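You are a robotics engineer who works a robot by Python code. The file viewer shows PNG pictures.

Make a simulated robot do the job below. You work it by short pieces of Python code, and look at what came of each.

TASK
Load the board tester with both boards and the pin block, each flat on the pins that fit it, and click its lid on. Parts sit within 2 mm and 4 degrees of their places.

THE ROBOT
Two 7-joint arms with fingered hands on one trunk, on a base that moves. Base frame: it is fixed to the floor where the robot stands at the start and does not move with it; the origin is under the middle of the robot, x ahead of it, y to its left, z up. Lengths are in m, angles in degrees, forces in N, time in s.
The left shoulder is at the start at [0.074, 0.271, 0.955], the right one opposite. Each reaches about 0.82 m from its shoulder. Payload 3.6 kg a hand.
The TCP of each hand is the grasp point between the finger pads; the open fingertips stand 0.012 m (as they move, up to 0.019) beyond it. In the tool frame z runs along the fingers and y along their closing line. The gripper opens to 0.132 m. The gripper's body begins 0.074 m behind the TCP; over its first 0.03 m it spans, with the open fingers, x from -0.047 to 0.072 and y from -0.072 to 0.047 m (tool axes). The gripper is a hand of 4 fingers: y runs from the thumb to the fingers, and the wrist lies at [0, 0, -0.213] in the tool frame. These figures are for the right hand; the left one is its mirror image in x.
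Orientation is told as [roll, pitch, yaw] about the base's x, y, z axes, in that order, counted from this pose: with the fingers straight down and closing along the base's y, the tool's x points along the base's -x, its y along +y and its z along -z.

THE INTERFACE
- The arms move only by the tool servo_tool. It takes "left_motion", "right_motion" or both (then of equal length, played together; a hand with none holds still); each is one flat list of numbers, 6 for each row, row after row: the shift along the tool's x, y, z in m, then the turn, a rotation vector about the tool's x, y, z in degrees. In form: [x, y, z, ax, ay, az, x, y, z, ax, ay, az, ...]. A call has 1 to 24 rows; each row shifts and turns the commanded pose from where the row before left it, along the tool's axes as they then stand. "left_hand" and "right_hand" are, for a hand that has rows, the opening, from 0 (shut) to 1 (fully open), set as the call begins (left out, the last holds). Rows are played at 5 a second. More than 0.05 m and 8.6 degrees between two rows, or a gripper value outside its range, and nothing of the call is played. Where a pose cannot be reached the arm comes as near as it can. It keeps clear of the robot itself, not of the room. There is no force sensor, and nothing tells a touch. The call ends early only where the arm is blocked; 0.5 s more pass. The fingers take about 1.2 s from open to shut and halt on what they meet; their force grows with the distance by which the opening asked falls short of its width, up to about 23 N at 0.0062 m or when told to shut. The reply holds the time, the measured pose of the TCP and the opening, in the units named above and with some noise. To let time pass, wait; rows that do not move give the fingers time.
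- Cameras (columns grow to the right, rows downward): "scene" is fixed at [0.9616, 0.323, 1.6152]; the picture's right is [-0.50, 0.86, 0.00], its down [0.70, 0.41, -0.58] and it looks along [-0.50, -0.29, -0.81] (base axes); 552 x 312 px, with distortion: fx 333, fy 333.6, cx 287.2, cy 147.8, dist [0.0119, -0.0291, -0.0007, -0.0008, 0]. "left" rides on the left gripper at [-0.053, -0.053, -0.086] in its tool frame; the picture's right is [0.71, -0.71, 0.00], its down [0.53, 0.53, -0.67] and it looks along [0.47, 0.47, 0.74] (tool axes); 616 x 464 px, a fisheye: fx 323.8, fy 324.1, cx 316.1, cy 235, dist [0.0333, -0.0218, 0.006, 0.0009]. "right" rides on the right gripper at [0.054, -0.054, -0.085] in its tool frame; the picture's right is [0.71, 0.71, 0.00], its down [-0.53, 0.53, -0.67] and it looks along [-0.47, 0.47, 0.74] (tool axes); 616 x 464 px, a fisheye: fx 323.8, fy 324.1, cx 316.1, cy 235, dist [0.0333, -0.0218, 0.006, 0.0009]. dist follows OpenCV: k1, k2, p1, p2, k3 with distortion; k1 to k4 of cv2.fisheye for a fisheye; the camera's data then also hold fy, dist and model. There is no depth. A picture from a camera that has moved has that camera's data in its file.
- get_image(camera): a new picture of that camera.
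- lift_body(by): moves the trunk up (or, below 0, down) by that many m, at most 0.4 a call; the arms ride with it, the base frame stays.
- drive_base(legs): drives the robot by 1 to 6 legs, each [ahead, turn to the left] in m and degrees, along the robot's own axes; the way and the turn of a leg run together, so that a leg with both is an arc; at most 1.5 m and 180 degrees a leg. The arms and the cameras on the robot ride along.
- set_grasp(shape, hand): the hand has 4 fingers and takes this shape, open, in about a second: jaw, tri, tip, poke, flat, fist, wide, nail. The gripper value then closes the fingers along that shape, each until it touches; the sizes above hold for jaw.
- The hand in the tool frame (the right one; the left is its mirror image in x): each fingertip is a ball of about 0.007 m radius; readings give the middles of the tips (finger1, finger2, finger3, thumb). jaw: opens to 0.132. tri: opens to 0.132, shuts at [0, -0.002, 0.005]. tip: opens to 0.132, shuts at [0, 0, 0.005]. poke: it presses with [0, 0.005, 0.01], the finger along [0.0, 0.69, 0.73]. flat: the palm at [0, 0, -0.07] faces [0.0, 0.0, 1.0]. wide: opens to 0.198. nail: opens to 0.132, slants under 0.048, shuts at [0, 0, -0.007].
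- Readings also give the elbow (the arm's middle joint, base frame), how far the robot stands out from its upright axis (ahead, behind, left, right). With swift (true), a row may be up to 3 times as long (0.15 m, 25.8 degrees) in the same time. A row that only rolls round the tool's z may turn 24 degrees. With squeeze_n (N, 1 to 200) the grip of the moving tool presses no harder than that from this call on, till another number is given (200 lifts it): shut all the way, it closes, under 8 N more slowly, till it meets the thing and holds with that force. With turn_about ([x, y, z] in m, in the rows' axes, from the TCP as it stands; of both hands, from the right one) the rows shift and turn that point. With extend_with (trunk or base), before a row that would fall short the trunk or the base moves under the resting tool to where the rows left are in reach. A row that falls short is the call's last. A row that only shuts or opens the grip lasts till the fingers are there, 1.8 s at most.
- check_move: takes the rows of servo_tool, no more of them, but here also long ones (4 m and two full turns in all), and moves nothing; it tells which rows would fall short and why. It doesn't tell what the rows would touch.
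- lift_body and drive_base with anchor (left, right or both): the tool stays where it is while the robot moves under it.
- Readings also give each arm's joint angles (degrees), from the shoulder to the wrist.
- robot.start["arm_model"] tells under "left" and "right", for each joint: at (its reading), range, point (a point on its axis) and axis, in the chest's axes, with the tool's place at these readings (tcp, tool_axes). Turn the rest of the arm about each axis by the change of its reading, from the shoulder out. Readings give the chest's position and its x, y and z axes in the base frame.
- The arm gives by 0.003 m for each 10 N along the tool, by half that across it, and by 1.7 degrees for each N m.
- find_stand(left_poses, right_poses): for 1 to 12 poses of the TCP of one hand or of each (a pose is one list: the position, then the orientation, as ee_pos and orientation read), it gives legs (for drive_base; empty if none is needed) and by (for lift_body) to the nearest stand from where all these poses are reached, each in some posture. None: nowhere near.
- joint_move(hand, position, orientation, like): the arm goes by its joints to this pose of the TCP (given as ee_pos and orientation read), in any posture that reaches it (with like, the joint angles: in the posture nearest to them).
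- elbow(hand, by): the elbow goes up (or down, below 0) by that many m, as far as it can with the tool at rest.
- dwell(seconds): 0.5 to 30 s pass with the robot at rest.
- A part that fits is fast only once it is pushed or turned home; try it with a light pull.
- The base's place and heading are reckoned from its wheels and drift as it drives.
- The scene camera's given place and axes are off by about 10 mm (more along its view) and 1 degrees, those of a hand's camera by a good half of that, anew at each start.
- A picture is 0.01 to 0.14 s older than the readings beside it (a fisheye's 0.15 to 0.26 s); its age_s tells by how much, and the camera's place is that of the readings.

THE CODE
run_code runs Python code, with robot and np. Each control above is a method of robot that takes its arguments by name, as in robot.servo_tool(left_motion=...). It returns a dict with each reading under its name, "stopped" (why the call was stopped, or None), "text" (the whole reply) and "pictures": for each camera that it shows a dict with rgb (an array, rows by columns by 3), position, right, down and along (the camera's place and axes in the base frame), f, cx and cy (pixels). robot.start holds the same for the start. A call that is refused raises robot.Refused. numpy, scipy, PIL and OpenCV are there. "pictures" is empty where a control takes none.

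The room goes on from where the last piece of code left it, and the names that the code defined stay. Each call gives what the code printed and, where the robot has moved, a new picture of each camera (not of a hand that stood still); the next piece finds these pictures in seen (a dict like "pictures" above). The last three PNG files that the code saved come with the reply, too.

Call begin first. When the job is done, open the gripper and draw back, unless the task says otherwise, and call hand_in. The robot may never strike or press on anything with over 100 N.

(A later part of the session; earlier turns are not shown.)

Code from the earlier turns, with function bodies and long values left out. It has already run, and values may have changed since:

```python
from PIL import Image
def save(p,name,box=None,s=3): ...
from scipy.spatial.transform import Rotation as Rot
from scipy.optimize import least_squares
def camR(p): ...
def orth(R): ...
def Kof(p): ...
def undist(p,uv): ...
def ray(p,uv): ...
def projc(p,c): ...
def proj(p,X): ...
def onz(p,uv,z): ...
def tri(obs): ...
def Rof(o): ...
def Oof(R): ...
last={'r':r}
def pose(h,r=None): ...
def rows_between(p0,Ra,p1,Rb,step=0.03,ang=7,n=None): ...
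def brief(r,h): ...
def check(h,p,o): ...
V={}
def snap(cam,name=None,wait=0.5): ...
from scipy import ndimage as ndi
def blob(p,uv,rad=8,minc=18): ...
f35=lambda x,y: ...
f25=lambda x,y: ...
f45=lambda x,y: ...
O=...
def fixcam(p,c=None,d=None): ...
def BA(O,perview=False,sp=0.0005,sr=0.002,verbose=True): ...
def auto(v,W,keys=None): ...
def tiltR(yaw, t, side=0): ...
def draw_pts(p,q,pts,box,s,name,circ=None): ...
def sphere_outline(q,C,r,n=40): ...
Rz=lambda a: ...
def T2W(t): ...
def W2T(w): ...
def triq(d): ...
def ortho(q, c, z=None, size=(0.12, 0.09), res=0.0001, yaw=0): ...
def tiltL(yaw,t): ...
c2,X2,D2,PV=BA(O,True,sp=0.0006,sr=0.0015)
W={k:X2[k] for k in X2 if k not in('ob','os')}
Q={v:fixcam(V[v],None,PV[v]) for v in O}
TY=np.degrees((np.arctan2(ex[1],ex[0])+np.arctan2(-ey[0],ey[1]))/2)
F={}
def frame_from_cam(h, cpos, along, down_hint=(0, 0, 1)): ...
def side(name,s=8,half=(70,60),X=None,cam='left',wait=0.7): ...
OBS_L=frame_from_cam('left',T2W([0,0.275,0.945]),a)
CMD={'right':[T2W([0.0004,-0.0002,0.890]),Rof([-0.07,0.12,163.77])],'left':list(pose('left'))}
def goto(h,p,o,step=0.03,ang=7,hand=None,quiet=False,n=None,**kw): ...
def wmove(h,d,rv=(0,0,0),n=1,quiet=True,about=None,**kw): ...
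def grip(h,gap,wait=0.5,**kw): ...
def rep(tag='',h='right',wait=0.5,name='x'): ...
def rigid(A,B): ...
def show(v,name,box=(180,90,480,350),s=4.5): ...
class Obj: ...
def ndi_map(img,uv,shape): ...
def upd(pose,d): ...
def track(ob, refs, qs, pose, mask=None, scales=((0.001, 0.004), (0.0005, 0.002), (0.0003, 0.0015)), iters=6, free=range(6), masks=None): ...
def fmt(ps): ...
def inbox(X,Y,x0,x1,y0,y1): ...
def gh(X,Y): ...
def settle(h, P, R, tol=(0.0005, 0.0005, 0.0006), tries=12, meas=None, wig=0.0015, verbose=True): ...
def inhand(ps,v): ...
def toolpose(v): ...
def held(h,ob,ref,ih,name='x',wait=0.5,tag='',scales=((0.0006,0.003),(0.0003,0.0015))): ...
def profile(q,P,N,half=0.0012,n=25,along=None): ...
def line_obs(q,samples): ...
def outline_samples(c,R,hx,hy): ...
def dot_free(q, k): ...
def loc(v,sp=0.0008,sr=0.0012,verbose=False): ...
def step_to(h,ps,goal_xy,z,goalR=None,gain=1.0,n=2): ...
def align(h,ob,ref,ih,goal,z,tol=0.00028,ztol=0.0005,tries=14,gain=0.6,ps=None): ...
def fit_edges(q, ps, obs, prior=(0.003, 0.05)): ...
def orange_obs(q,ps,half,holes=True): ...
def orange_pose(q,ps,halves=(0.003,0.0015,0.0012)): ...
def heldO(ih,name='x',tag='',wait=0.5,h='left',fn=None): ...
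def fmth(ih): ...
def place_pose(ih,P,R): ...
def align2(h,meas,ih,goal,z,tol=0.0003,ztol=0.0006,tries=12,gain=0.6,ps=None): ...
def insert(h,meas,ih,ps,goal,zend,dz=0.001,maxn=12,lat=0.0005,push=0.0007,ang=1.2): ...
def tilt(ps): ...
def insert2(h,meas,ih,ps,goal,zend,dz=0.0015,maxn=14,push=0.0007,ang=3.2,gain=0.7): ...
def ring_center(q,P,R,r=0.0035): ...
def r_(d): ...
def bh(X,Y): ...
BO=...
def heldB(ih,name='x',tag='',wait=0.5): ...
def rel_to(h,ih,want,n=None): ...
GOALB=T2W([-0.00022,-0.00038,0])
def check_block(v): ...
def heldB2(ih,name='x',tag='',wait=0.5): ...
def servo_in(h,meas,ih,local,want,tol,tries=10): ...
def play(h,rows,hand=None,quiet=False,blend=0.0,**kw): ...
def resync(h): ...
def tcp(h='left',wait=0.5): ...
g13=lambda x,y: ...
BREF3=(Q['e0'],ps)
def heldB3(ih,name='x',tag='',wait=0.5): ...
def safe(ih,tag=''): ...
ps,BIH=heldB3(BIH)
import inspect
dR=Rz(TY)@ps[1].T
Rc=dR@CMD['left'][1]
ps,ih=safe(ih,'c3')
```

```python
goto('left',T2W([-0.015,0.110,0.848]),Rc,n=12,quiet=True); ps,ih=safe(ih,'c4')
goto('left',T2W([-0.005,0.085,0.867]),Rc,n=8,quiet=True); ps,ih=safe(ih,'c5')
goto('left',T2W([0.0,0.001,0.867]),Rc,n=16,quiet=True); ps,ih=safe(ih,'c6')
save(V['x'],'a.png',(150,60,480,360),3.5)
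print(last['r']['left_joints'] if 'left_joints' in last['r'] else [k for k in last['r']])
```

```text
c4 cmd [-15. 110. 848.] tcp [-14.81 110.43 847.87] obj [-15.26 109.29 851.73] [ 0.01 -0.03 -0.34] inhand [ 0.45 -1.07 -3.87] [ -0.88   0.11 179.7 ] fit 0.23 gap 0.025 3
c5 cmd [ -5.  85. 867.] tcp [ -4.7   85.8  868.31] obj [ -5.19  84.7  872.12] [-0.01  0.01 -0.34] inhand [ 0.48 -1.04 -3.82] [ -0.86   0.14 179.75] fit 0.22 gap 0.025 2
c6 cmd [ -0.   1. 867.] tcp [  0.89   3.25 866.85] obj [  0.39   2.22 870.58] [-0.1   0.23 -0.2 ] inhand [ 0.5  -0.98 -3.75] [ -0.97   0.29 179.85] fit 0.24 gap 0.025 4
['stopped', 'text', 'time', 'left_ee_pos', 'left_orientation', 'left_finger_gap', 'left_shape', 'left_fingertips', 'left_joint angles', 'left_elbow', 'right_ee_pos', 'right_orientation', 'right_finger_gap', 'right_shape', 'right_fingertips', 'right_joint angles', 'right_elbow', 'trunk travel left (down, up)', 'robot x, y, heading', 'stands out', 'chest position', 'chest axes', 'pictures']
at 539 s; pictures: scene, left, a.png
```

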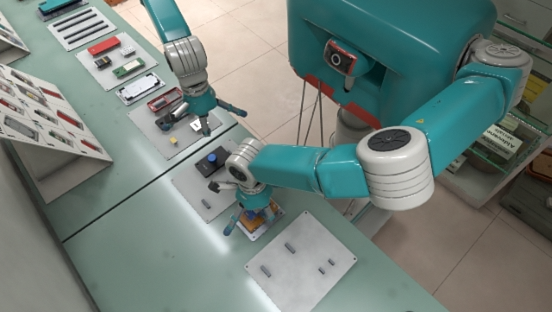

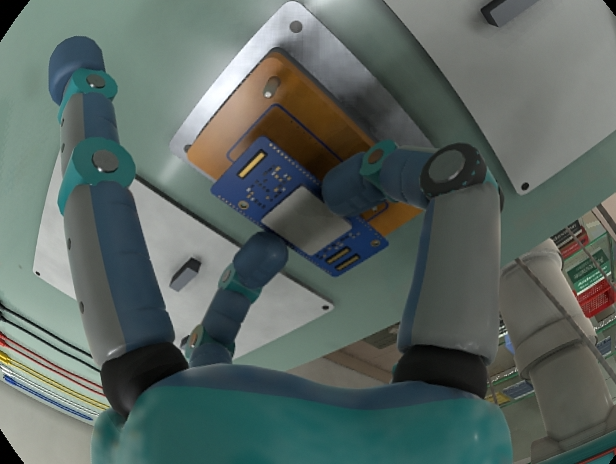

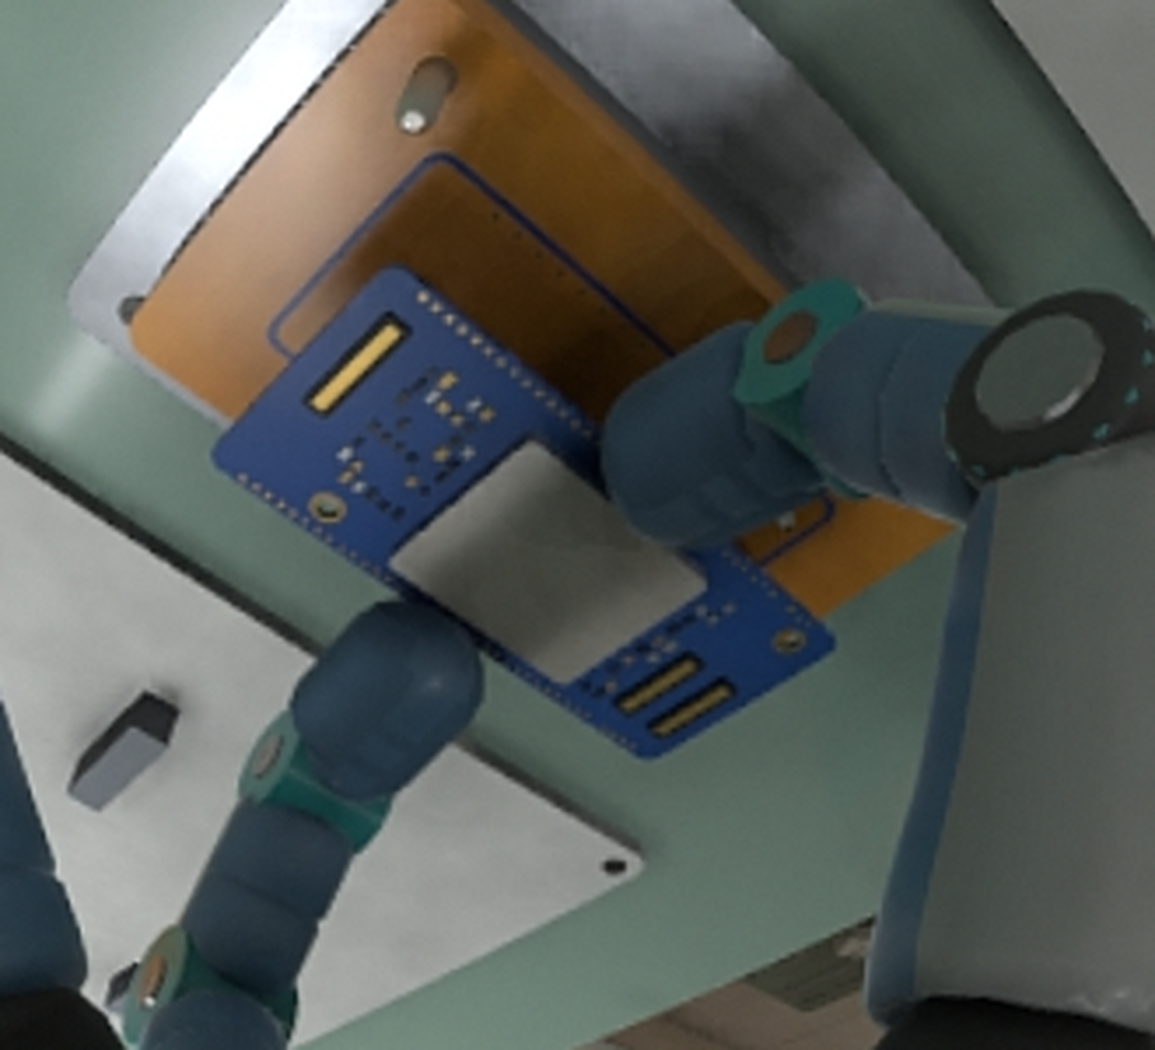

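```python
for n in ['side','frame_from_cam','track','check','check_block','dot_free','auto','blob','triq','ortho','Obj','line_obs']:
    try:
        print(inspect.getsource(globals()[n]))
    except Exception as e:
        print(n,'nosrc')
print(OBS_L, W2T(OBS_L[0]), Oof(OBS_L[1]))
print({k:(W2T(v)*1000).round(1) for k,v in W.items()})
print({k:(W2T(v)*1000).round(2) for k,v in F.items()})
print(last['r']['right_joint angles'],last['r']['left_joint angles'])
```

```text
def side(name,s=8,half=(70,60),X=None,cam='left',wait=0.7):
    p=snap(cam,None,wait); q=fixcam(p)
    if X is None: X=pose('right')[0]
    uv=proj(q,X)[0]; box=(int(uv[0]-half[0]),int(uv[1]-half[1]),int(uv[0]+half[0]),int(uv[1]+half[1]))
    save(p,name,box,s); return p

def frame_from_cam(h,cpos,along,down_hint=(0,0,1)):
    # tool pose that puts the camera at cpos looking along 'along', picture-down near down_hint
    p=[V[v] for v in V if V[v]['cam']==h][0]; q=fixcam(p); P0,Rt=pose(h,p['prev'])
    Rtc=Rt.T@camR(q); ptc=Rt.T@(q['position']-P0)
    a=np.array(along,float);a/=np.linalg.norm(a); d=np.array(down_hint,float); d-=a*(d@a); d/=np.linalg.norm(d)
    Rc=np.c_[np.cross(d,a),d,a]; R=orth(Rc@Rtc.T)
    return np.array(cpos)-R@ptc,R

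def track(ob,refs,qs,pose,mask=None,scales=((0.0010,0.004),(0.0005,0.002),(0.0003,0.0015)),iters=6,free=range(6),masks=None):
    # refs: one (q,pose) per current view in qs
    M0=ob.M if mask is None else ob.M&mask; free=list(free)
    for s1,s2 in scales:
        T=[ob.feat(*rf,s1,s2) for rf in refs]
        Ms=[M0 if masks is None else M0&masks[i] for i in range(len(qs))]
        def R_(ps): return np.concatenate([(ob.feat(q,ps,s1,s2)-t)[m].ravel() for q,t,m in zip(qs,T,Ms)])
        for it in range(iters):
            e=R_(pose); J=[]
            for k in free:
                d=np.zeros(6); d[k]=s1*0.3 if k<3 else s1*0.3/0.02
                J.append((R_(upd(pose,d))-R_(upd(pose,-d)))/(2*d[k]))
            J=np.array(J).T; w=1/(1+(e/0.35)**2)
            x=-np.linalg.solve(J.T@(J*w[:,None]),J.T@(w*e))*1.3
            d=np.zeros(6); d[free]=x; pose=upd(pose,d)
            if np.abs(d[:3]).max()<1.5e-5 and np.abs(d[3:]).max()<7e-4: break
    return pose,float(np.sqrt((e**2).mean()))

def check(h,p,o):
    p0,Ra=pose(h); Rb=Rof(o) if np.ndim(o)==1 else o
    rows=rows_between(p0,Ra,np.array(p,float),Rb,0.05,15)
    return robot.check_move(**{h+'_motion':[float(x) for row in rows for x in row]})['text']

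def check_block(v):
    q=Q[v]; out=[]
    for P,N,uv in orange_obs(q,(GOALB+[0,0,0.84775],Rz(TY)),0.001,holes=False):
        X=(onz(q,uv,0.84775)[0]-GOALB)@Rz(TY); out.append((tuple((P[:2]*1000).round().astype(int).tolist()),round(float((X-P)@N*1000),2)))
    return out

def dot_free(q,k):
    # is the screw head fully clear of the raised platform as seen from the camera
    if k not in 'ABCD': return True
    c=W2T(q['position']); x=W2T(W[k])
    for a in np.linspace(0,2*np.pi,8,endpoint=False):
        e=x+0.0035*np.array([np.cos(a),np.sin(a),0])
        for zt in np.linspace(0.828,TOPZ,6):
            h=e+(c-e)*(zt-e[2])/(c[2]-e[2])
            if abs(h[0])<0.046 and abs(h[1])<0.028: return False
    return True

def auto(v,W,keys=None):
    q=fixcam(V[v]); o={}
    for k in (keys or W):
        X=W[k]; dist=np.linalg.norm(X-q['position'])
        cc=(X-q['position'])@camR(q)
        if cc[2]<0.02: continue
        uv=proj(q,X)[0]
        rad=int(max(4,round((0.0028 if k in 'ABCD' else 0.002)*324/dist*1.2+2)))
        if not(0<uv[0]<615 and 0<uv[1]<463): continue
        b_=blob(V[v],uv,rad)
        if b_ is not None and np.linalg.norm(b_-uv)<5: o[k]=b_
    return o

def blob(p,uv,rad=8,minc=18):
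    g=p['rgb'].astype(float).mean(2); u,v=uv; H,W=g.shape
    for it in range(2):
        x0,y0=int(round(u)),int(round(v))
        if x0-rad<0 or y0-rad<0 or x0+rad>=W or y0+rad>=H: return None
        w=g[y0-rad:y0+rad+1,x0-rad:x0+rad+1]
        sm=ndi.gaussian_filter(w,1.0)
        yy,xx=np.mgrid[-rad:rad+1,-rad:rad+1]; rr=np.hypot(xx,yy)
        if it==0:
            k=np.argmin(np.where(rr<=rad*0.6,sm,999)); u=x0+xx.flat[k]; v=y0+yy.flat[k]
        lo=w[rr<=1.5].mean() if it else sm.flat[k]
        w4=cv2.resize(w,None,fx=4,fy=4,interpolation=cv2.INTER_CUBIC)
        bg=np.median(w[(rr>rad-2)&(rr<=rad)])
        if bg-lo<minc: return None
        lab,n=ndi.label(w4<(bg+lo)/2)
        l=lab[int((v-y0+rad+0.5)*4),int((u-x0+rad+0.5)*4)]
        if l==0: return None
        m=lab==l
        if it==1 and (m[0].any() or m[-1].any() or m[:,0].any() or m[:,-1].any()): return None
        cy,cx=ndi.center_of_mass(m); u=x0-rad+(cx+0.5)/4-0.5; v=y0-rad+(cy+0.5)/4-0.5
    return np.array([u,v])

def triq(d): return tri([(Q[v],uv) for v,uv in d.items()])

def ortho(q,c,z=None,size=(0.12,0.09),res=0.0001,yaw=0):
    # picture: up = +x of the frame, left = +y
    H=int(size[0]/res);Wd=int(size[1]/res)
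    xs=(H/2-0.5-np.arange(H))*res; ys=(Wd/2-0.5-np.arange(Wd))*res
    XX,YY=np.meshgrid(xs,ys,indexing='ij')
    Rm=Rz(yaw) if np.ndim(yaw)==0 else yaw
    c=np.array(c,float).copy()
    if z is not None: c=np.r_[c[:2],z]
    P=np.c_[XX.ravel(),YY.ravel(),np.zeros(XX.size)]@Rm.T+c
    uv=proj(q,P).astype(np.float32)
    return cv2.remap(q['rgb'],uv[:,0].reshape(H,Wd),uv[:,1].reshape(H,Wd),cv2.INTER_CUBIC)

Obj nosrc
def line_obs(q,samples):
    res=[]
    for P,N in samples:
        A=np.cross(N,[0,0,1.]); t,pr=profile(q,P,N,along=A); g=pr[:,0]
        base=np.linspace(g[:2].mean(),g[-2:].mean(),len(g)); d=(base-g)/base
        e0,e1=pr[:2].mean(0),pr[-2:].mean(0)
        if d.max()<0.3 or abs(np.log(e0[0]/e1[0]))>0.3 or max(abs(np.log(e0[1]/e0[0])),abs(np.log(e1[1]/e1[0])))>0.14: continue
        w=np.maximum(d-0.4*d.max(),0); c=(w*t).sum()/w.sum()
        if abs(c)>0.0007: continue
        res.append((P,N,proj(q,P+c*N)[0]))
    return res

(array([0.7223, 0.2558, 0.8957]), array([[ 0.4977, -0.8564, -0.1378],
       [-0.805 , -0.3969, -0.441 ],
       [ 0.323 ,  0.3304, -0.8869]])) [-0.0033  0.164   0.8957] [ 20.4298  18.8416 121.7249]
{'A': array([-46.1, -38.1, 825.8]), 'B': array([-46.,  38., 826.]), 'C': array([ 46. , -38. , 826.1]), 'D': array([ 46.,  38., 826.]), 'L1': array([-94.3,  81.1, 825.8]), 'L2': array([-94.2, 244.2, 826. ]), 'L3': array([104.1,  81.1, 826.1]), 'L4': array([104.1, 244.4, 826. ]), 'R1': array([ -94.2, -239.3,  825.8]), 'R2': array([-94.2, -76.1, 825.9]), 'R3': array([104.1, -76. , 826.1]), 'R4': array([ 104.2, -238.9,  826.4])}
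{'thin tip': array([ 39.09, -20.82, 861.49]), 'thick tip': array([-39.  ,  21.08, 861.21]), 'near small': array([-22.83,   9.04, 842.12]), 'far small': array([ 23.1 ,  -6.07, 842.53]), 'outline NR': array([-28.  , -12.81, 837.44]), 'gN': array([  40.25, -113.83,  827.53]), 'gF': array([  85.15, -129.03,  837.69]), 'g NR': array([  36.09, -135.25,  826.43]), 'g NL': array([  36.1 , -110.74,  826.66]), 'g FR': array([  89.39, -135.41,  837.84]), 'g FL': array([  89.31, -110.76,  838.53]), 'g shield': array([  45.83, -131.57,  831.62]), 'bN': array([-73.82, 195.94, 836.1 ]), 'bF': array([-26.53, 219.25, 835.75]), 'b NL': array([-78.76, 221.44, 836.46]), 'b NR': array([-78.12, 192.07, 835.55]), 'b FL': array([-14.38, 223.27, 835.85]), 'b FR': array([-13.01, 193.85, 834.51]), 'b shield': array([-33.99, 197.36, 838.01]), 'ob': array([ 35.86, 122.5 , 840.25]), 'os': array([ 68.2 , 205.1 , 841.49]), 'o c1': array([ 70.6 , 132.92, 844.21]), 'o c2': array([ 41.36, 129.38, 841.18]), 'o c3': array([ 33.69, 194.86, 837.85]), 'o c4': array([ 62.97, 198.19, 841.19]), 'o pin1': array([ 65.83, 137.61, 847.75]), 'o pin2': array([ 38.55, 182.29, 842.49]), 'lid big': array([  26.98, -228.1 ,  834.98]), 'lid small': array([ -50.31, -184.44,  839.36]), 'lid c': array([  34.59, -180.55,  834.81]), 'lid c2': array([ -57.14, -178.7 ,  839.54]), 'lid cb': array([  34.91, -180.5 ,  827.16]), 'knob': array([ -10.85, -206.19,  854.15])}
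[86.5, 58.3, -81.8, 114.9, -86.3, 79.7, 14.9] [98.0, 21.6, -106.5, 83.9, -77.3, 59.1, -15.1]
at 539 s; pictures: none, as the robot has not moved
```

```python
from PIL import ImageDraw
def overlay_board(q,ps,fn,res=0.00007,size=(0.076,0.040)):
    im=Image.fromarray(ortho(q,ps[0],None,size,res,ps[1])); d=ImageDraw.Draw(im)
    def px(x,y): return (im.width/2-0.5-y/res, im.height/2-0.5-x/res)
    for hx,hy in [(-0.028,-0.011),(0.020,0.011)]:
        u,v=px(hx,hy)
        for r in (0.0021,):
            d.ellipse([u-r/res,v-r/res,u+r/res,v+r/res],outline=(255,0,0))
        d.line([u-3,v,u+3,v],fill=(255,0,0)); d.line([u,v-3,u,v+3],fill=(255,0,0))
    a=px(0.033,0.015); b=px(-0.033,-0.015); d.rectangle([a,b],outline=(255,255,0))
    im.save(fn); return im
overlay_board(Q['x'],ps,'a.png')
print(check_block('x'))
print(O['x'].keys(),Q['x']['nl'],PV['x']*1000)
im=Image.fromarray(ortho(Q['x'],GOALB,0.84775,(0.10,0.064),0.0001,TY)); d=ImageDraw.Draw(im); res=0.0001
px=lambda x,y:(im.width/2-0.5-y/res, im.height/2-0.5-x/res)
for hx,hy in [(-0.028,-0.011),(0.020,0.011),(0.039,-0.021)]:
    u,v=px(hx,hy); d.ellipse([u-8,v-8,u+8,v+8],outline=(255,0,0))
d.rectangle([px(0.033,0.015),px(-0.033,-0.015)],outline=(255,255,0)); im.save('b.png')
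```

```text
[((2, -16), 0.03), ((6, -16), 0.05), ((10, -16), 0.04), ((14, -16), 0.04), ((18, -16), 0.06), ((22, -16), 0.04), ((26, -16), 0.05), ((30, -16), 0.06), ((34, -12), -0.05), ((-34, -6), 0.09)]
dict_keys(['C', 'L1', 'L4', 'R2']) 0 [-1.5222  0.4415 -0.2953  0.4229 -0.5672 -0.3948]
at 539 s; pictures: a.png, b.png
```

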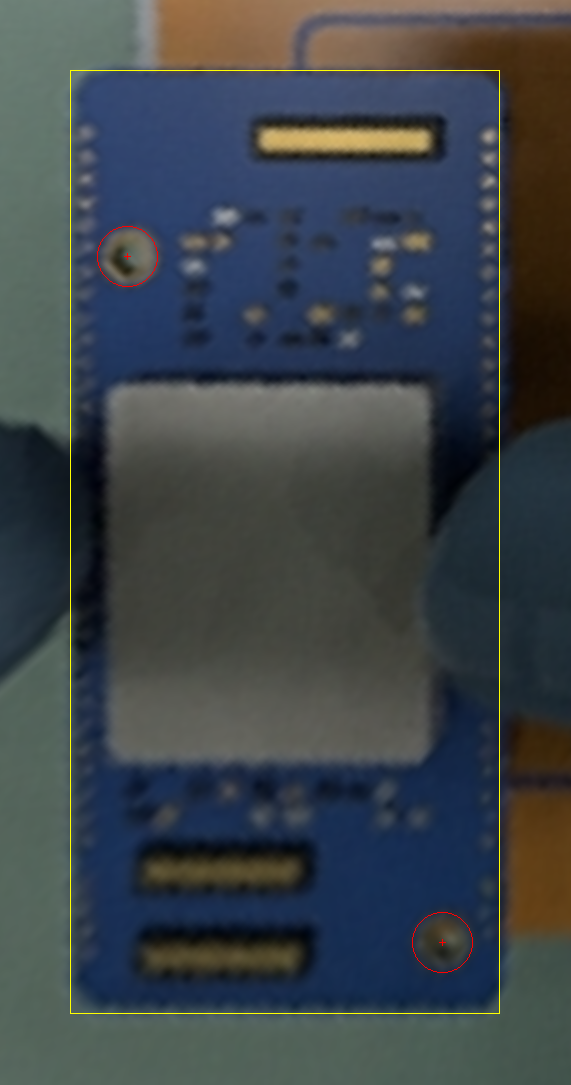

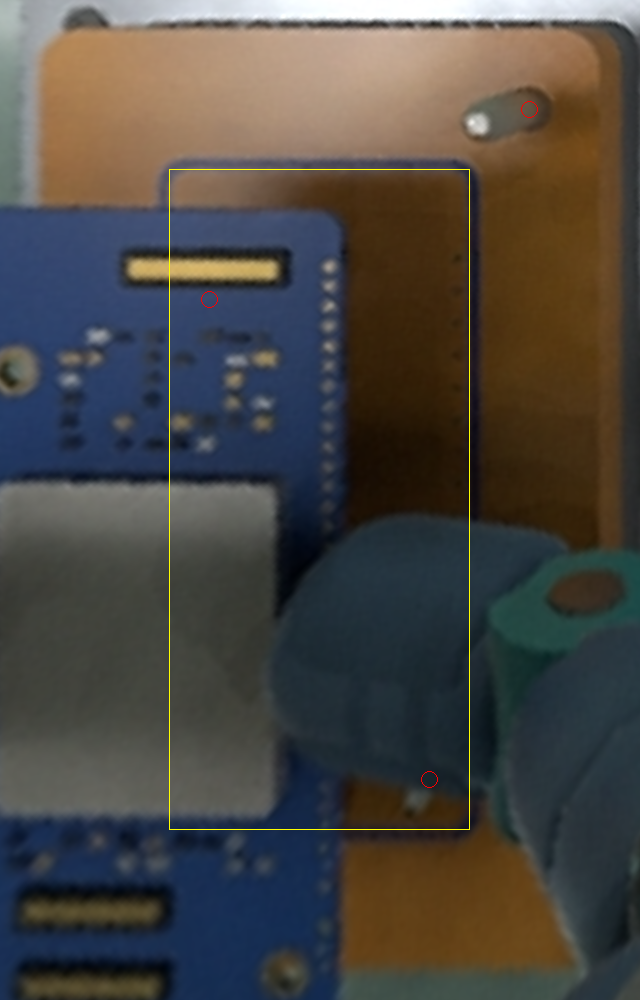

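```python
def measB(ih,tag=''): return safe(ih,tag)
e=(ps[0]-GOALB)@Rz(TY)
wmove('left',[-e[0],-e[1],-0.010],rv=(0.1,-0.2,0.2),n=5); ps,ih=measB(ih,'d0')
ps,ih,ok=align2('left',measB,ih,GOALB,0.8555,tol=0.00025,ztol=0.0007,tries=12,ps=ps)
print(ok, ((ps[0]-GOALB)@Rz(TY)*1000).round(2), check_block('x'), O['x'].keys())
save(V['x'],'a.png',(150,60,480,360),3.5)
```

```text
d0 cmd [ -0.6  -1.6 857. ] tcp [ -0.12   0.65 856.56] obj [ -0.69  -0.35 860.17] [ 0.35 -0.03  0.37] inhand [ 0.55 -0.92 -3.63] [ -0.92   0.33 179.9 ] fit 0.29 gap 0.025 5
1 cmd [ -0.3  -1.6 852.8] tcp [  0.2    0.52 852.29] obj [ -0.35  -0.49 855.91] [ 0.27 -0.05  0.37] inhand [ 0.54 -0.93 -3.65] [ -0.97   0.33 179.91] fit 0.29 gap 0.025 5
True [ -0.13  -0.11 855.91] [((-30, -16), 0.05), ((-26, -16), 0.02), ((-22, -16), 0.04), ((6, -16), 0.06), ((10, -16), 0.06), ((14, -16), 0.06), ((18, -16), 0.05), ((22, -16), 0.08), ((26, -16), 0.07), ((30, -16), 0.07), ((34, -12), -0.05), ((34, 9), -0.03), ((34, 12), -0.02)] dict_keys(['C', 'L1', 'L3', 'L4', 'R2'])
at 542 s; pictures: scene, left, a.png
```

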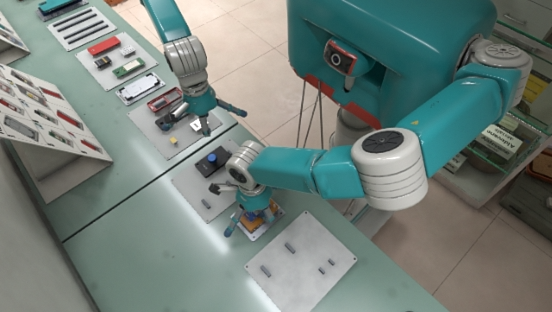

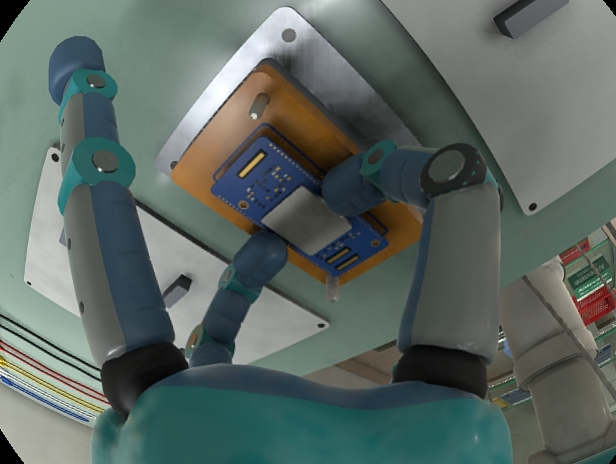

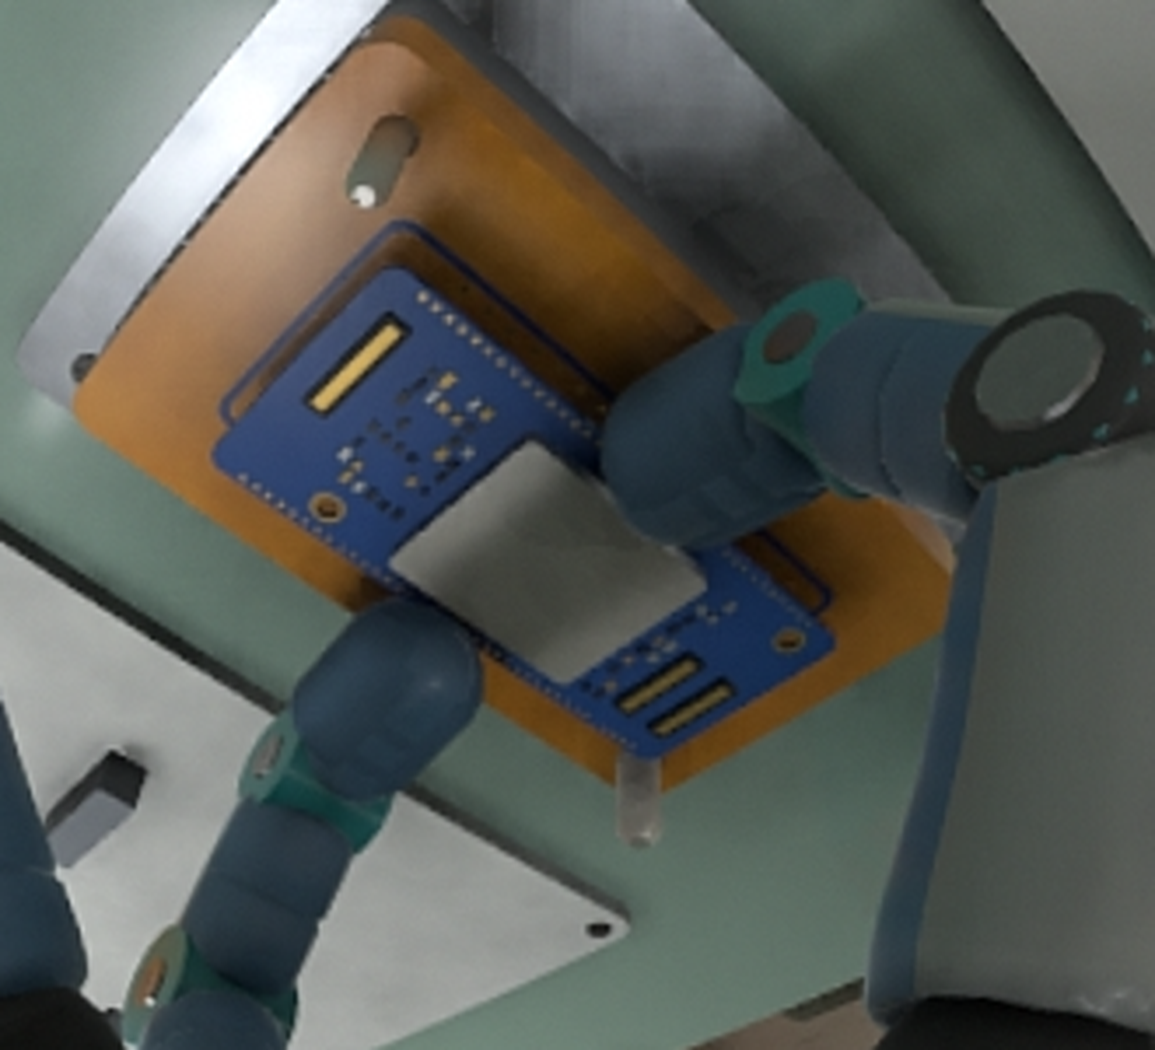

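```python
HB=np.array([[-0.028,-0.011,0],[0.020,0.011,0]])
def ring(q,ps,h,res=0.00005):
    im=ortho(q,ps[0]+ps[1]@h,None,(0.007,0.007),res,ps[1]).astype(float)
    g=im[...,0]-im[...,2]   # gold vs. blue
    n=im.shape[0]; c=np.array([n/2-0.5,n/2-0.5]); pts=[]
    for a in np.linspace(0,2*np.pi,48,endpoint=False):
        rr=np.linspace(0.0013,0.0028,31)/res
        pr=ndi.map_coordinates(im[...,0]+im[...,1]-0.6*im[...,2],[c[0]+rr*np.cos(a),c[1]+rr*np.sin(a)],order=1)
        hi=pr[:10].max(); lo=pr[-6:].mean(); k=np.argmax(pr[:10]); 
        if hi-lo<25: continue
        j=k+np.argmax(pr[k:]<(hi+lo)/2); f=(pr[j-1]-(hi+lo)/2)/(pr[j-1]-pr[j]); r=(rr[j-1]+f*(rr[j]-rr[j-1]))*res
        pts.append((-r*np.cos(a),-r*np.sin(a)))
    pts=np.array(pts)
    s=least_squares(lambda x:(np.hypot(*(pts-x[:2]).T)-x[2])/5e-5,[0,0,0.002],x_scale=1e-3,loss='soft_l1')
    return s.x,len(pts)
for k in range(3):
    ps,ih=measB(ih,k)
    rs=[ring(Q['x'],ps,h) for h in HB]
    X=[ps[0]+ps[1]@(h+np.r_[r[0][:2],0]) for h,r in zip(HB,rs)]
    print([(r[0]*1000).round(2).tolist()+[r[1]] for r in rs],'dist',np.linalg.norm(X[0]-X[1])*1000)
    print('  hole-pin',[(((x-GOALB)@Rz(TY)-h)[:2]*1000).round(2).tolist() for x,h in zip(X,HB)])
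overlay_board(Q['x'],ps,'a.png')
```

```text
0 cmd [ -0.3  -1.6 852.8] tcp [  0.12   0.45 852.25] obj [ -0.43  -0.58 855.9 ] [ 0.26 -0.07  0.35] inhand [ 0.53 -0.95 -3.67] [ -0.97   0.3  179.9 ] fit 0.29 gap 0.025 5
[[0.04, -0.02, 1.98, 48], [0.01, -0.14, 1.99, 48]] dist 52.7241709334695
  hole-pin [[-0.1, -0.39], [-0.26, -0.21]]
1 cmd [ -0.3  -1.6 852.8] tcp [  0.14   0.45 852.29] obj [ -0.41  -0.57 855.92] [ 0.27 -0.07  0.36] inhand [ 0.54 -0.94 -3.66] [ -0.96   0.31 179.9 ] fit 0.29 gap 0.025 5
[[0.02, -0.02, 1.98, 48], [0.01, -0.13, 1.99, 48]] dist 52.7442918359119
  hole-pin [[-0.09, -0.38], [-0.24, -0.2]]
2 cmd [ -0.3  -1.6 852.8] tcp [  0.16   0.45 852.3 ] obj [ -0.4   -0.57 855.93] [ 0.29 -0.04  0.37] inhand [ 0.54 -0.93 -3.65] [ -0.95   0.33 179.91] fit 0.29 gap 0.025 5
[[0.02, -0.02, 1.97, 48], [0.01, -0.14, 1.99, 48]] dist 52.73958219953614
  hole-pin [[-0.08, -0.39], [-0.24, -0.2]]
at 544 s; pictures: scene, a.png
```

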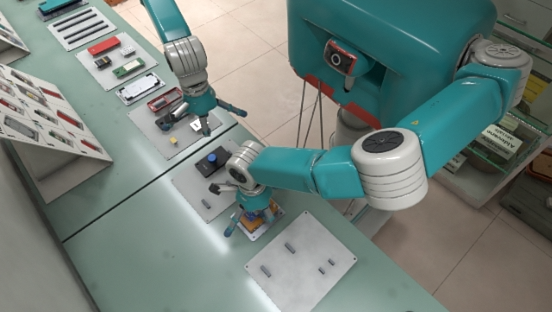

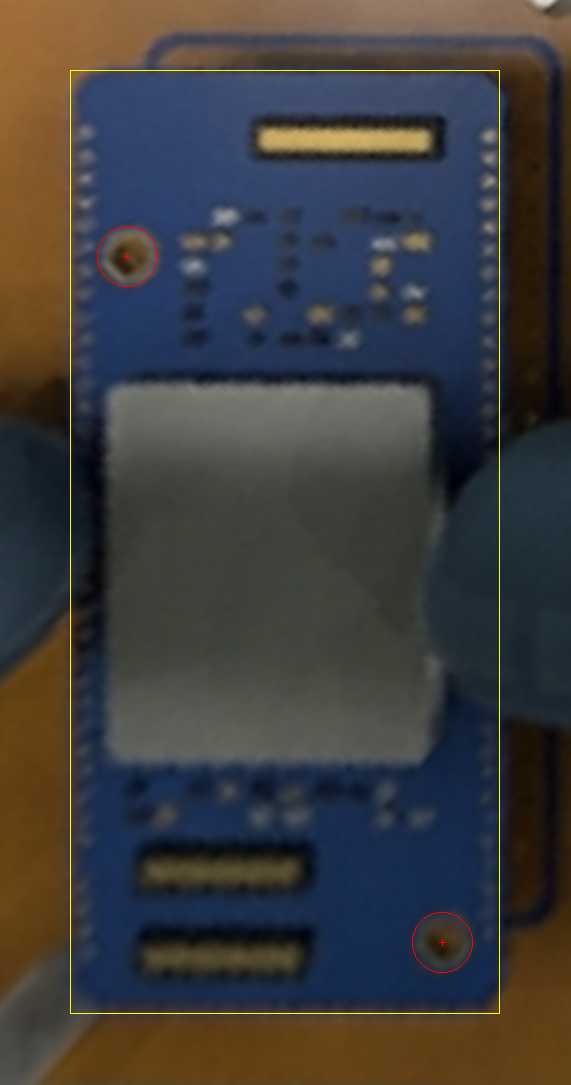

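```python
def holeerr(ps,v='x'):
    rs=[ring(Q[v],ps,h) for h in HB]
    X=[ps[0]+ps[1]@(h+np.r_[r[0][:2],0]) for h,r in zip(HB,rs)]
    return np.array([((x-GOALB)@Rz(TY)-h) for x,h in zip(X,HB)])
def stepB(dz,gain=0.5,rz=0):
    global ps,ih,he
    e=he.mean(0)
    wmove('left',[-gain*e[0],-gain*e[1],dz],rv=(0,0,rz),n=2)
    ps,ih=measB(ih,'s'); he=holeerr(ps); print('   holes',(he*1000).round(2).tolist())
he=holeerr(ps)
stepB(-0.001,rz=-0.15)
for k in range(8):
    if np.abs(he[:,:2]).max()<0.00035 and he[:,2].min()<0.8553: break
    stepB(np.clip(0.8548-he[:,2].min(),-0.001,0.001)*0.6)
```

```text
s cmd [ -0.2  -1.5 851.8] tcp [  0.32   1.21 851.25] obj [ -0.23   0.2  854.88] [ 0.3  -0.03  0.37] inhand [ 0.54 -0.93 -3.65] [ -0.96   0.33 179.91] fit 0.29 gap 0.025 5
   holes [[0.17, 0.34, 854.8], [-0.07, 0.56, 854.94]]
s cmd [ -0.3  -1.7 851.8] tcp [  0.49   0.47 852.39] obj [ -0.06  -0.56 856.02] [ 0.31 -0.1   0.35] inhand [ 0.53 -0.94 -3.66] [ -0.96   0.31 179.9 ] fit 0.29 gap 0.025 5
   holes [[0.29, -0.38, 855.92], [0.11, -0.19, 856.12]]
s cmd [ -0.4  -1.5 851.2] tcp [  0.67   0.35 851.24] obj [  0.11  -0.64 854.83] [0.25 0.02 0.36] inhand [ 0.55 -0.91 -3.61] [ -1.     0.38 179.92] fit 0.29 gap 0.025 5
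   holes [[0.44, -0.51, 854.78], [0.27, -0.26, 854.87]]
s cmd [ -0.6  -1.4 851.2] tcp [  0.89   0.49 851.37] obj [  0.31  -0.49 854.95] [ 0.29 -0.01  0.37] inhand [ 0.56 -0.9  -3.6 ] [ -0.97   0.37 179.93] fit 0.29 gap 0.025 5
   holes [[0.66, -0.36, 854.89], [0.48, -0.13, 855.01]]
s cmd [ -0.8  -1.2 851.2] tcp [  0.35   1.11 851.43] obj [ -0.21   0.1  855.05] [ 0.25 -0.05  0.37] inhand [ 0.54 -0.93 -3.65] [ -0.98   0.34 179.91] fit 0.29 gap 0.025 5
   holes [[0.18, 0.23, 854.98], [-0.05, 0.48, 855.12]]
s cmd [ -0.9  -1.4 851. ] tcp [  0.32   1.05 851.42] obj [ -0.24   0.05 855.02] [ 0.27 -0.03  0.36] inhand [ 0.54 -0.92 -3.63] [ -0.96   0.35 179.91] fit 0.29 gap 0.025 5
   holes [[0.14, 0.18, 854.96], [-0.08, 0.42, 855.09]]
s cmd [ -0.9  -1.6 850.9] tcp [ -0.36   0.98 850.38] obj [ -0.92  -0.03 853.99] [ 0.26 -0.08  0.36] inhand [ 0.54 -0.92 -3.64] [ -0.98   0.35 179.91] fit 0.28 gap 0.025 5
   holes [[-0.54, 0.09, 853.9], [-0.76, 0.33, 854.07]]
s cmd [ -0.6  -1.7 851.5] tcp [ -0.31   0.97 850.45] obj [ -0.87  -0.04 854.06] [ 0.24 -0.1   0.36] inhand [ 0.54 -0.93 -3.64] [ -1.     0.35 179.92] fit 0.28 gap 0.025 5
   holes [[-0.49, 0.1, 853.97], [-0.72, 0.32, 854.15]]
s cmd [ -0.3  -1.8 852. ] tcp [  0.63   1.05 851.47] obj [  0.07   0.05 855.07] [ 0.28 -0.07  0.37] inhand [ 0.55 -0.92 -3.63] [ -0.98   0.34 179.92] fit 0.29 gap 0.025 5
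   holes [[0.43, 0.19, 854.98], [0.23, 0.42, 855.15]]
at 553 s; pictures: scene
```

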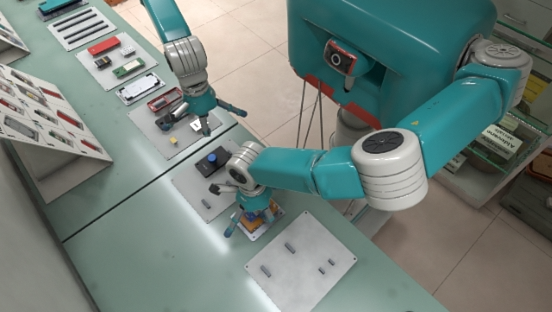

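```python
z0=ih[0][2]; r0=ih[1].copy()
for k in range(5):
    stepB(-0.001)
    dr=np.degrees(Rot.from_matrix(ih[1]@r0.T).magnitude())
    if z0-ih[0][2]>0.0004 or dr>1.0: print('pushback',dr); break
    if he[:,2].max()<0.8515: break
save(V['x'],'a.png',(190,110,420,300),5)
```

```text
s cmd [ -0.4  -1.9 851. ] tcp [  0.17   0.23 850.51] obj [ -0.36  -0.82 854.18] [ 0.21 -0.11  0.34] inhand [ 0.51 -0.96 -3.7 ] [ -1.04   0.3  179.9 ] fit 0.28 gap 0.025 5
   holes [[0.0, -0.67, 854.09], [-0.19, -0.44, 854.26]]
s cmd [ -0.4  -1.6 850. ] tcp [  0.28   0.29 850.6 ] obj [ -0.26  -0.74 854.25] [ 0.26 -0.09  0.35] inhand [ 0.52 -0.95 -3.68] [ -0.99   0.32 179.9 ] fit 0.28 gap 0.025 5
   holes [[0.09, -0.59, 854.16], [-0.1, -0.37, 854.33]]
s cmd [ -0.4  -1.4 849. ] tcp [  0.46   1.19 849.25] obj [ -0.11   0.2  852.84] [ 0.2  -0.05  0.38] inhand [ 0.55 -0.91 -3.62] [ -1.02   0.36 179.93] fit 0.28 gap 0.025 5
   holes [[0.25, 0.37, 852.78], [0.06, 0.61, 852.9]]
s cmd [ -0.4  -1.7 848. ] tcp [  0.64   0.52 848.26] obj [  0.05  -0.52 851.57] [0.97 0.05 0.29] inhand [ 0.58 -0.96 -3.34] [ -0.24   0.44 179.85] fit 0.28 gap 0.0242 5
   holes [[0.35, -0.32, 851.41], [0.19, -0.09, 851.74]]
s cmd [ -0.6  -1.5 847. ] tcp [ -0.07   0.61 847.36] obj [ -0.59  -0.68 850.65] [ 0.99 -0.17  0.2 ] inhand [ 0.49 -1.21 -3.32] [ -0.26   0.28 179.79] fit 0.26 gap 0.0238 4
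   holes [[-0.3, -0.34, 850.37], [-0.44, -0.35, 850.89]]
at 559 s; pictures: scene, left, a.png
```

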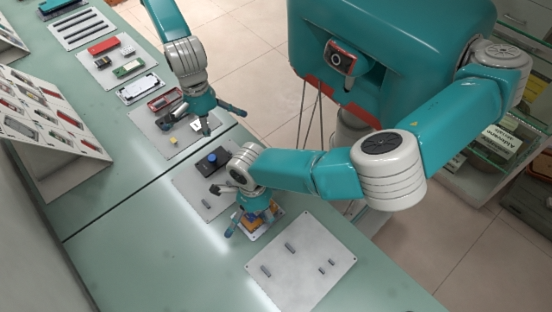

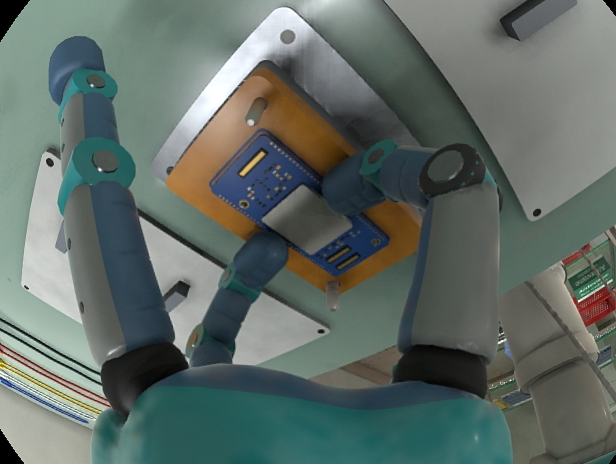

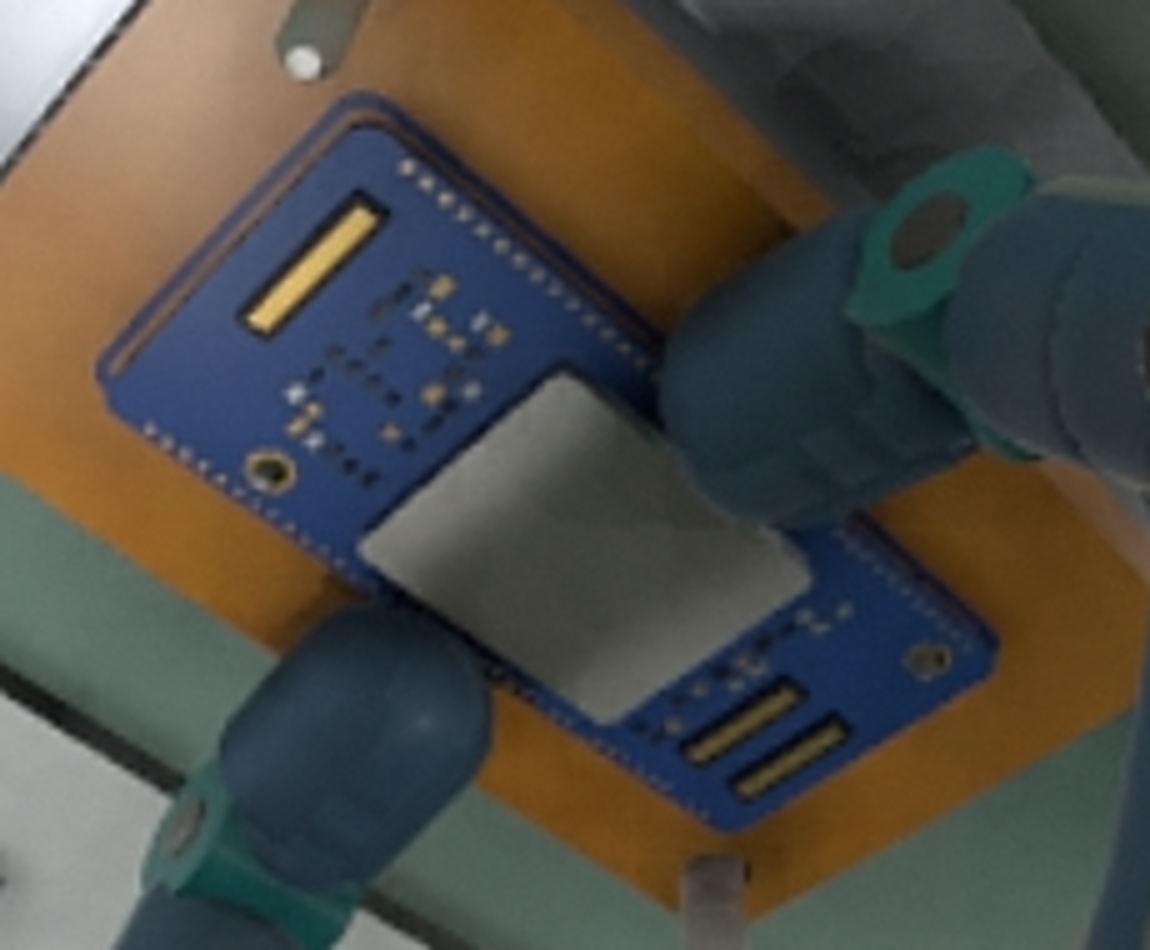

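```python
stepB(-0.001,gain=0.5)
def zoomholes(q,ps,fn,s=14,half=16):
    ims=[]
    for h in HB:
        uv=proj(q,ps[0]+ps[1]@h)[0]; u,v=int(uv[0]),int(uv[1])
        ims.append(np.array(Image.fromarray(q['rgb']).crop((u-half,v-half,u+half,v+half)).resize((2*half*s,2*half*s),Image.BICUBIC)))
    Image.fromarray(np.clip(np.hstack(ims)*1.5,0,255).astype(np.uint8)).save(fn)
zoomholes(Q['x'],ps,'a.png')
print(last['r']['left_fingertips'])
```

```text
s cmd [ -0.4  -1.4 846. ] tcp [ -0.15   0.54 846.33] obj [ -0.68  -0.54 849.5 ] [0.57 0.04 0.3 ] inhand [ 0.52 -1.   -3.19] [ -0.66   0.41 179.84] fit 0.30 gap 0.0237 5
   holes [[-0.35, -0.27, 849.41], [-0.56, 0.0, 849.6]]
[[-0.0915, -0.0001, -0.0047], [0.0002, 0.0182, -0.0059], [0.0906, 0.0001, -0.0055], [-0.0005, -0.0195, -0.0065]]
at 560 s; pictures: scene, a.png
```

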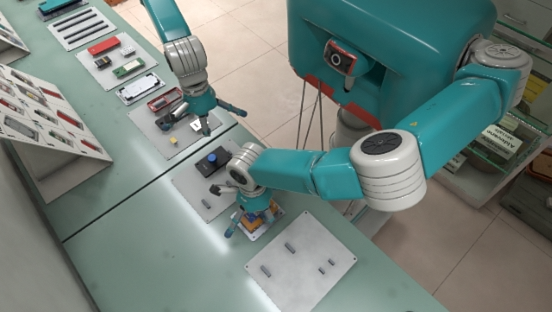

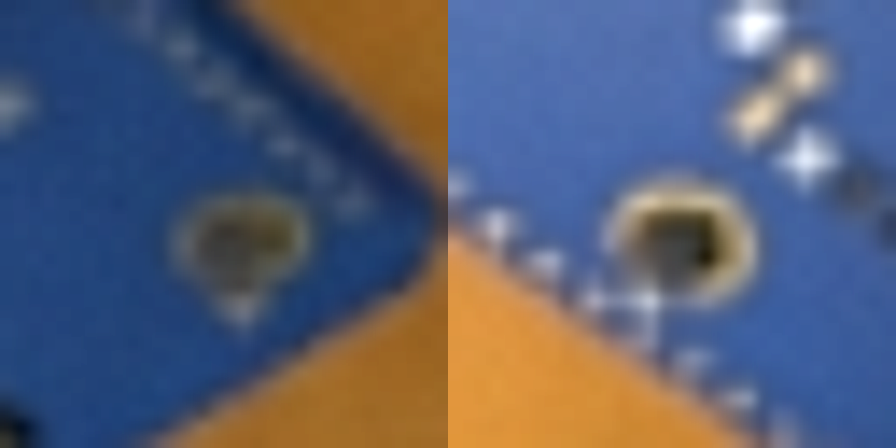

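```python
grip('left',0.037,wait=1.0)
ps,ih=heldB3(ih,tag='rel'); he=holeerr(ps); print((he*1000).round(2).tolist())
wmove('left',[0,0,0.008],n=4)
snap('left','bp1'); loc('bp1')
ps1,e=track(BO,[BREF3],[Q['bp1']],ps); print(fmt(ps1),e); print((holeerr(ps1,'bp1')*1000).round(2).tolist())
wmove('left',[0,0,0.017],n=4)
snap('left','bp2'); loc('bp2')
ps2,e=track(BO,[BREF3],[Q['bp2']],ps1); print(fmt(ps2),e); print((holeerr(ps2,'bp2')*1000).round(2).tolist(),check_block('bp2'))
save(V['bp1'],'a.png',(190,90,420,280),5)
overlay_board(Q['bp2'],(GOALB+[0,0,0.8489],Rz(TY)),'b.png')
```

```text
gap 0.0371 [[-0.0925, -0.0001, -0.0057], [0.0006, 0.0262, -0.0062], [0.092, -0.0009, -0.006], [0.0005, -0.0246, -0.007]]
rel cmd [ -0.4  -1.4 846. ] tcp [  0.49   0.47 846.15] obj [ -0.42  -0.65 849.03] [ 0.33 -0.02  0.05] inhand [ 0.9  -1.06 -2.91] [ -0.83   0.38 179.57] fit 0.29 gap 0.0371 5
[[-0.21, -0.25, 848.96], [-0.21, -0.4, 849.1]]
[ -0.52  -0.68 848.98] [ 0.12 -0.06  0.03] 0.274058997631073
[[-0.26, -0.21, 848.92], [-0.35, -0.3, 849.02]]
[ -0.42  -0.7  849.18] [-0.31 -0.02  0.04] 0.2987558841705322
[[-0.31, -0.27, 849.23], [-0.27, -0.33, 849.13]] []
at 567 s; pictures: scene, left, a.png, b.png
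```

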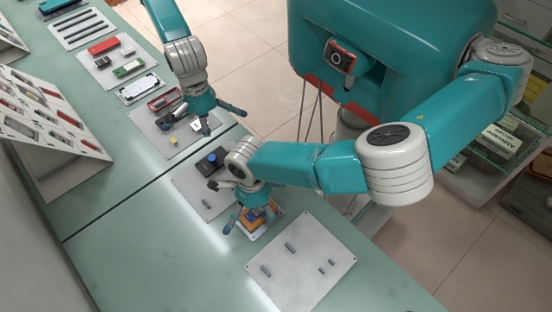

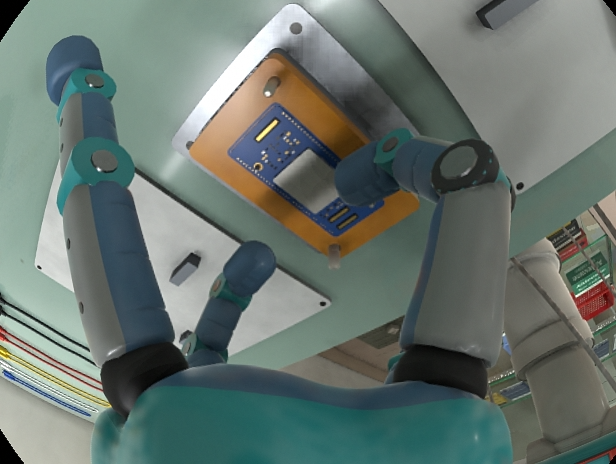

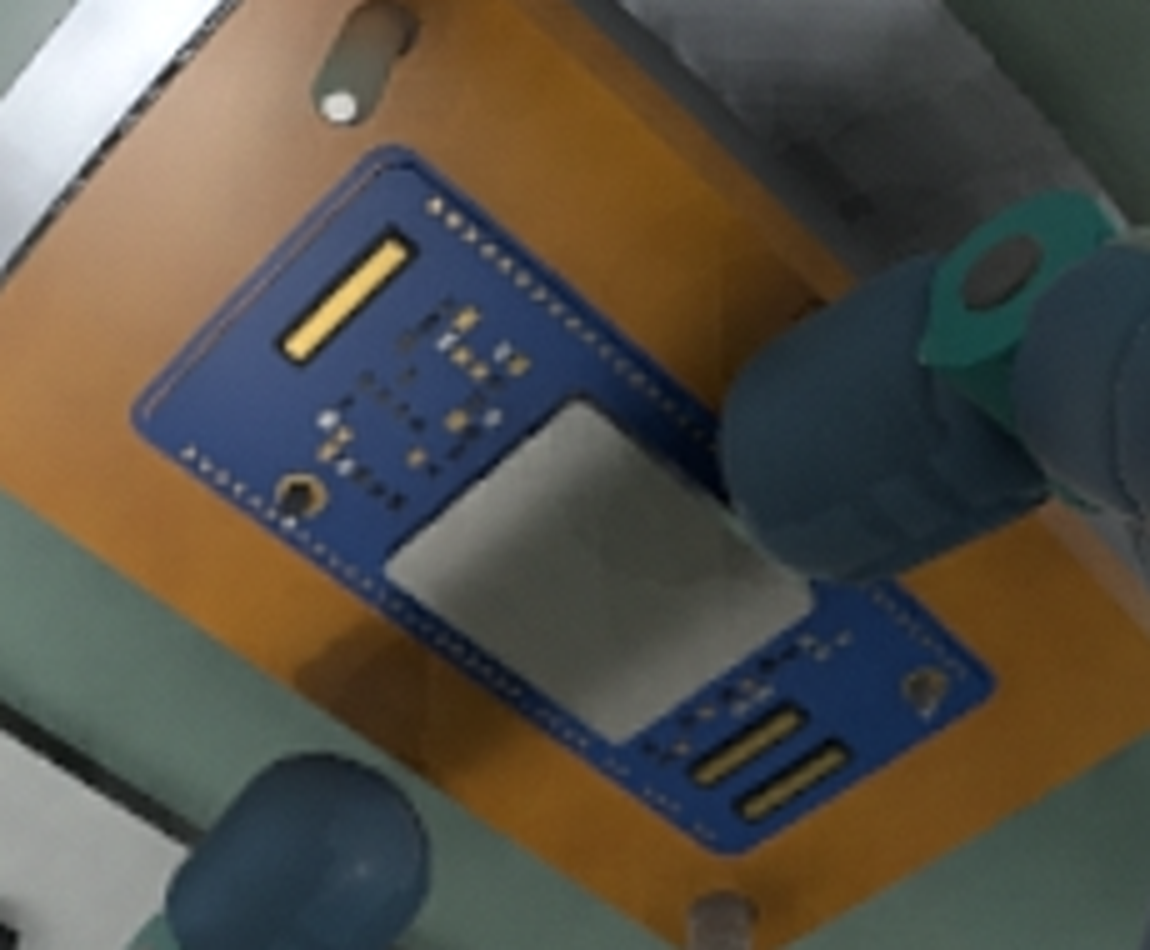

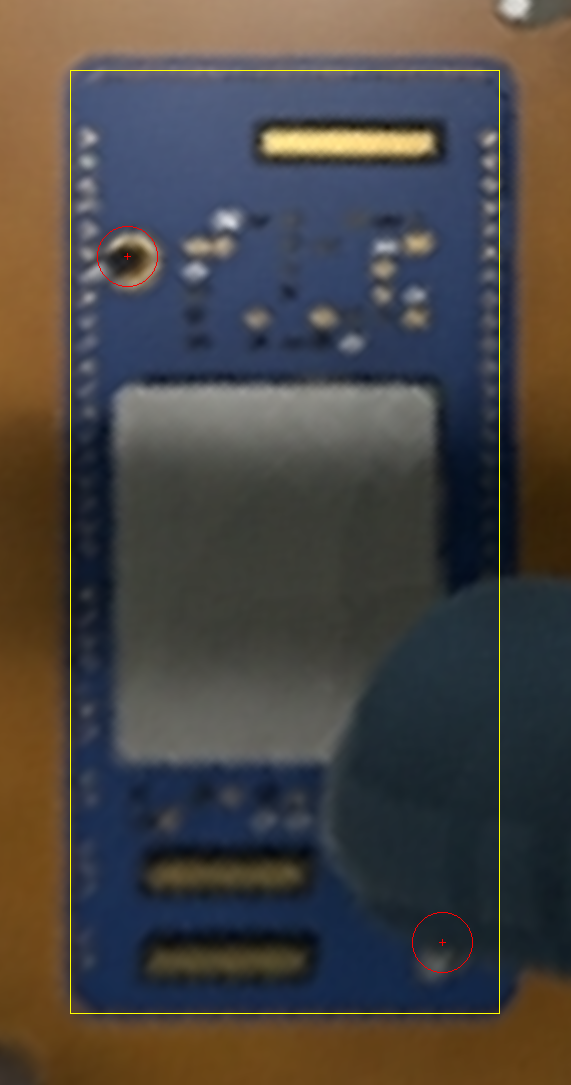

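```python
goto('left',T2W([0.0,0.0,0.91]),[0,0,TY],quiet=True)
goto('left',T2W([-0.003,0.164,0.92]),[0,0,TY],quiet=True)
goto('left',T2W([-0.003,0.164,0.92]),[0,0,60],quiet=True)
goto('left',OBS_L[0],OBS_L[1])
for v,fn in (('l0','a.png'),('l1','b.png')):
    q=Q[v]; uv=proj(q,T2W([-0.011,-0.206,0.84]))[0]; print(v,W2T(q['position']),uv)
    save(V[v],fn,(int(uv[0]-130),int(uv[1]-110),int(uv[0]+130),int(uv[1]+110)),4)
```

```text
left t 574.1 pos [0.724, 0.2572, 0.8965] ori [20.4, 18.9, 122.3] gap 0.037 q [92.7, 61.6, -112.9, 102.9, -53.9, 35.2, 76.7] stop None
l0 [ 0.0117 -0.252   1.001 ] [381.0756  76.8346]
l1 [ 0.0667 -0.2315  1.0198] [378.6321 121.2858]
at 574 s; pictures: scene, left, a.png, b.png
```

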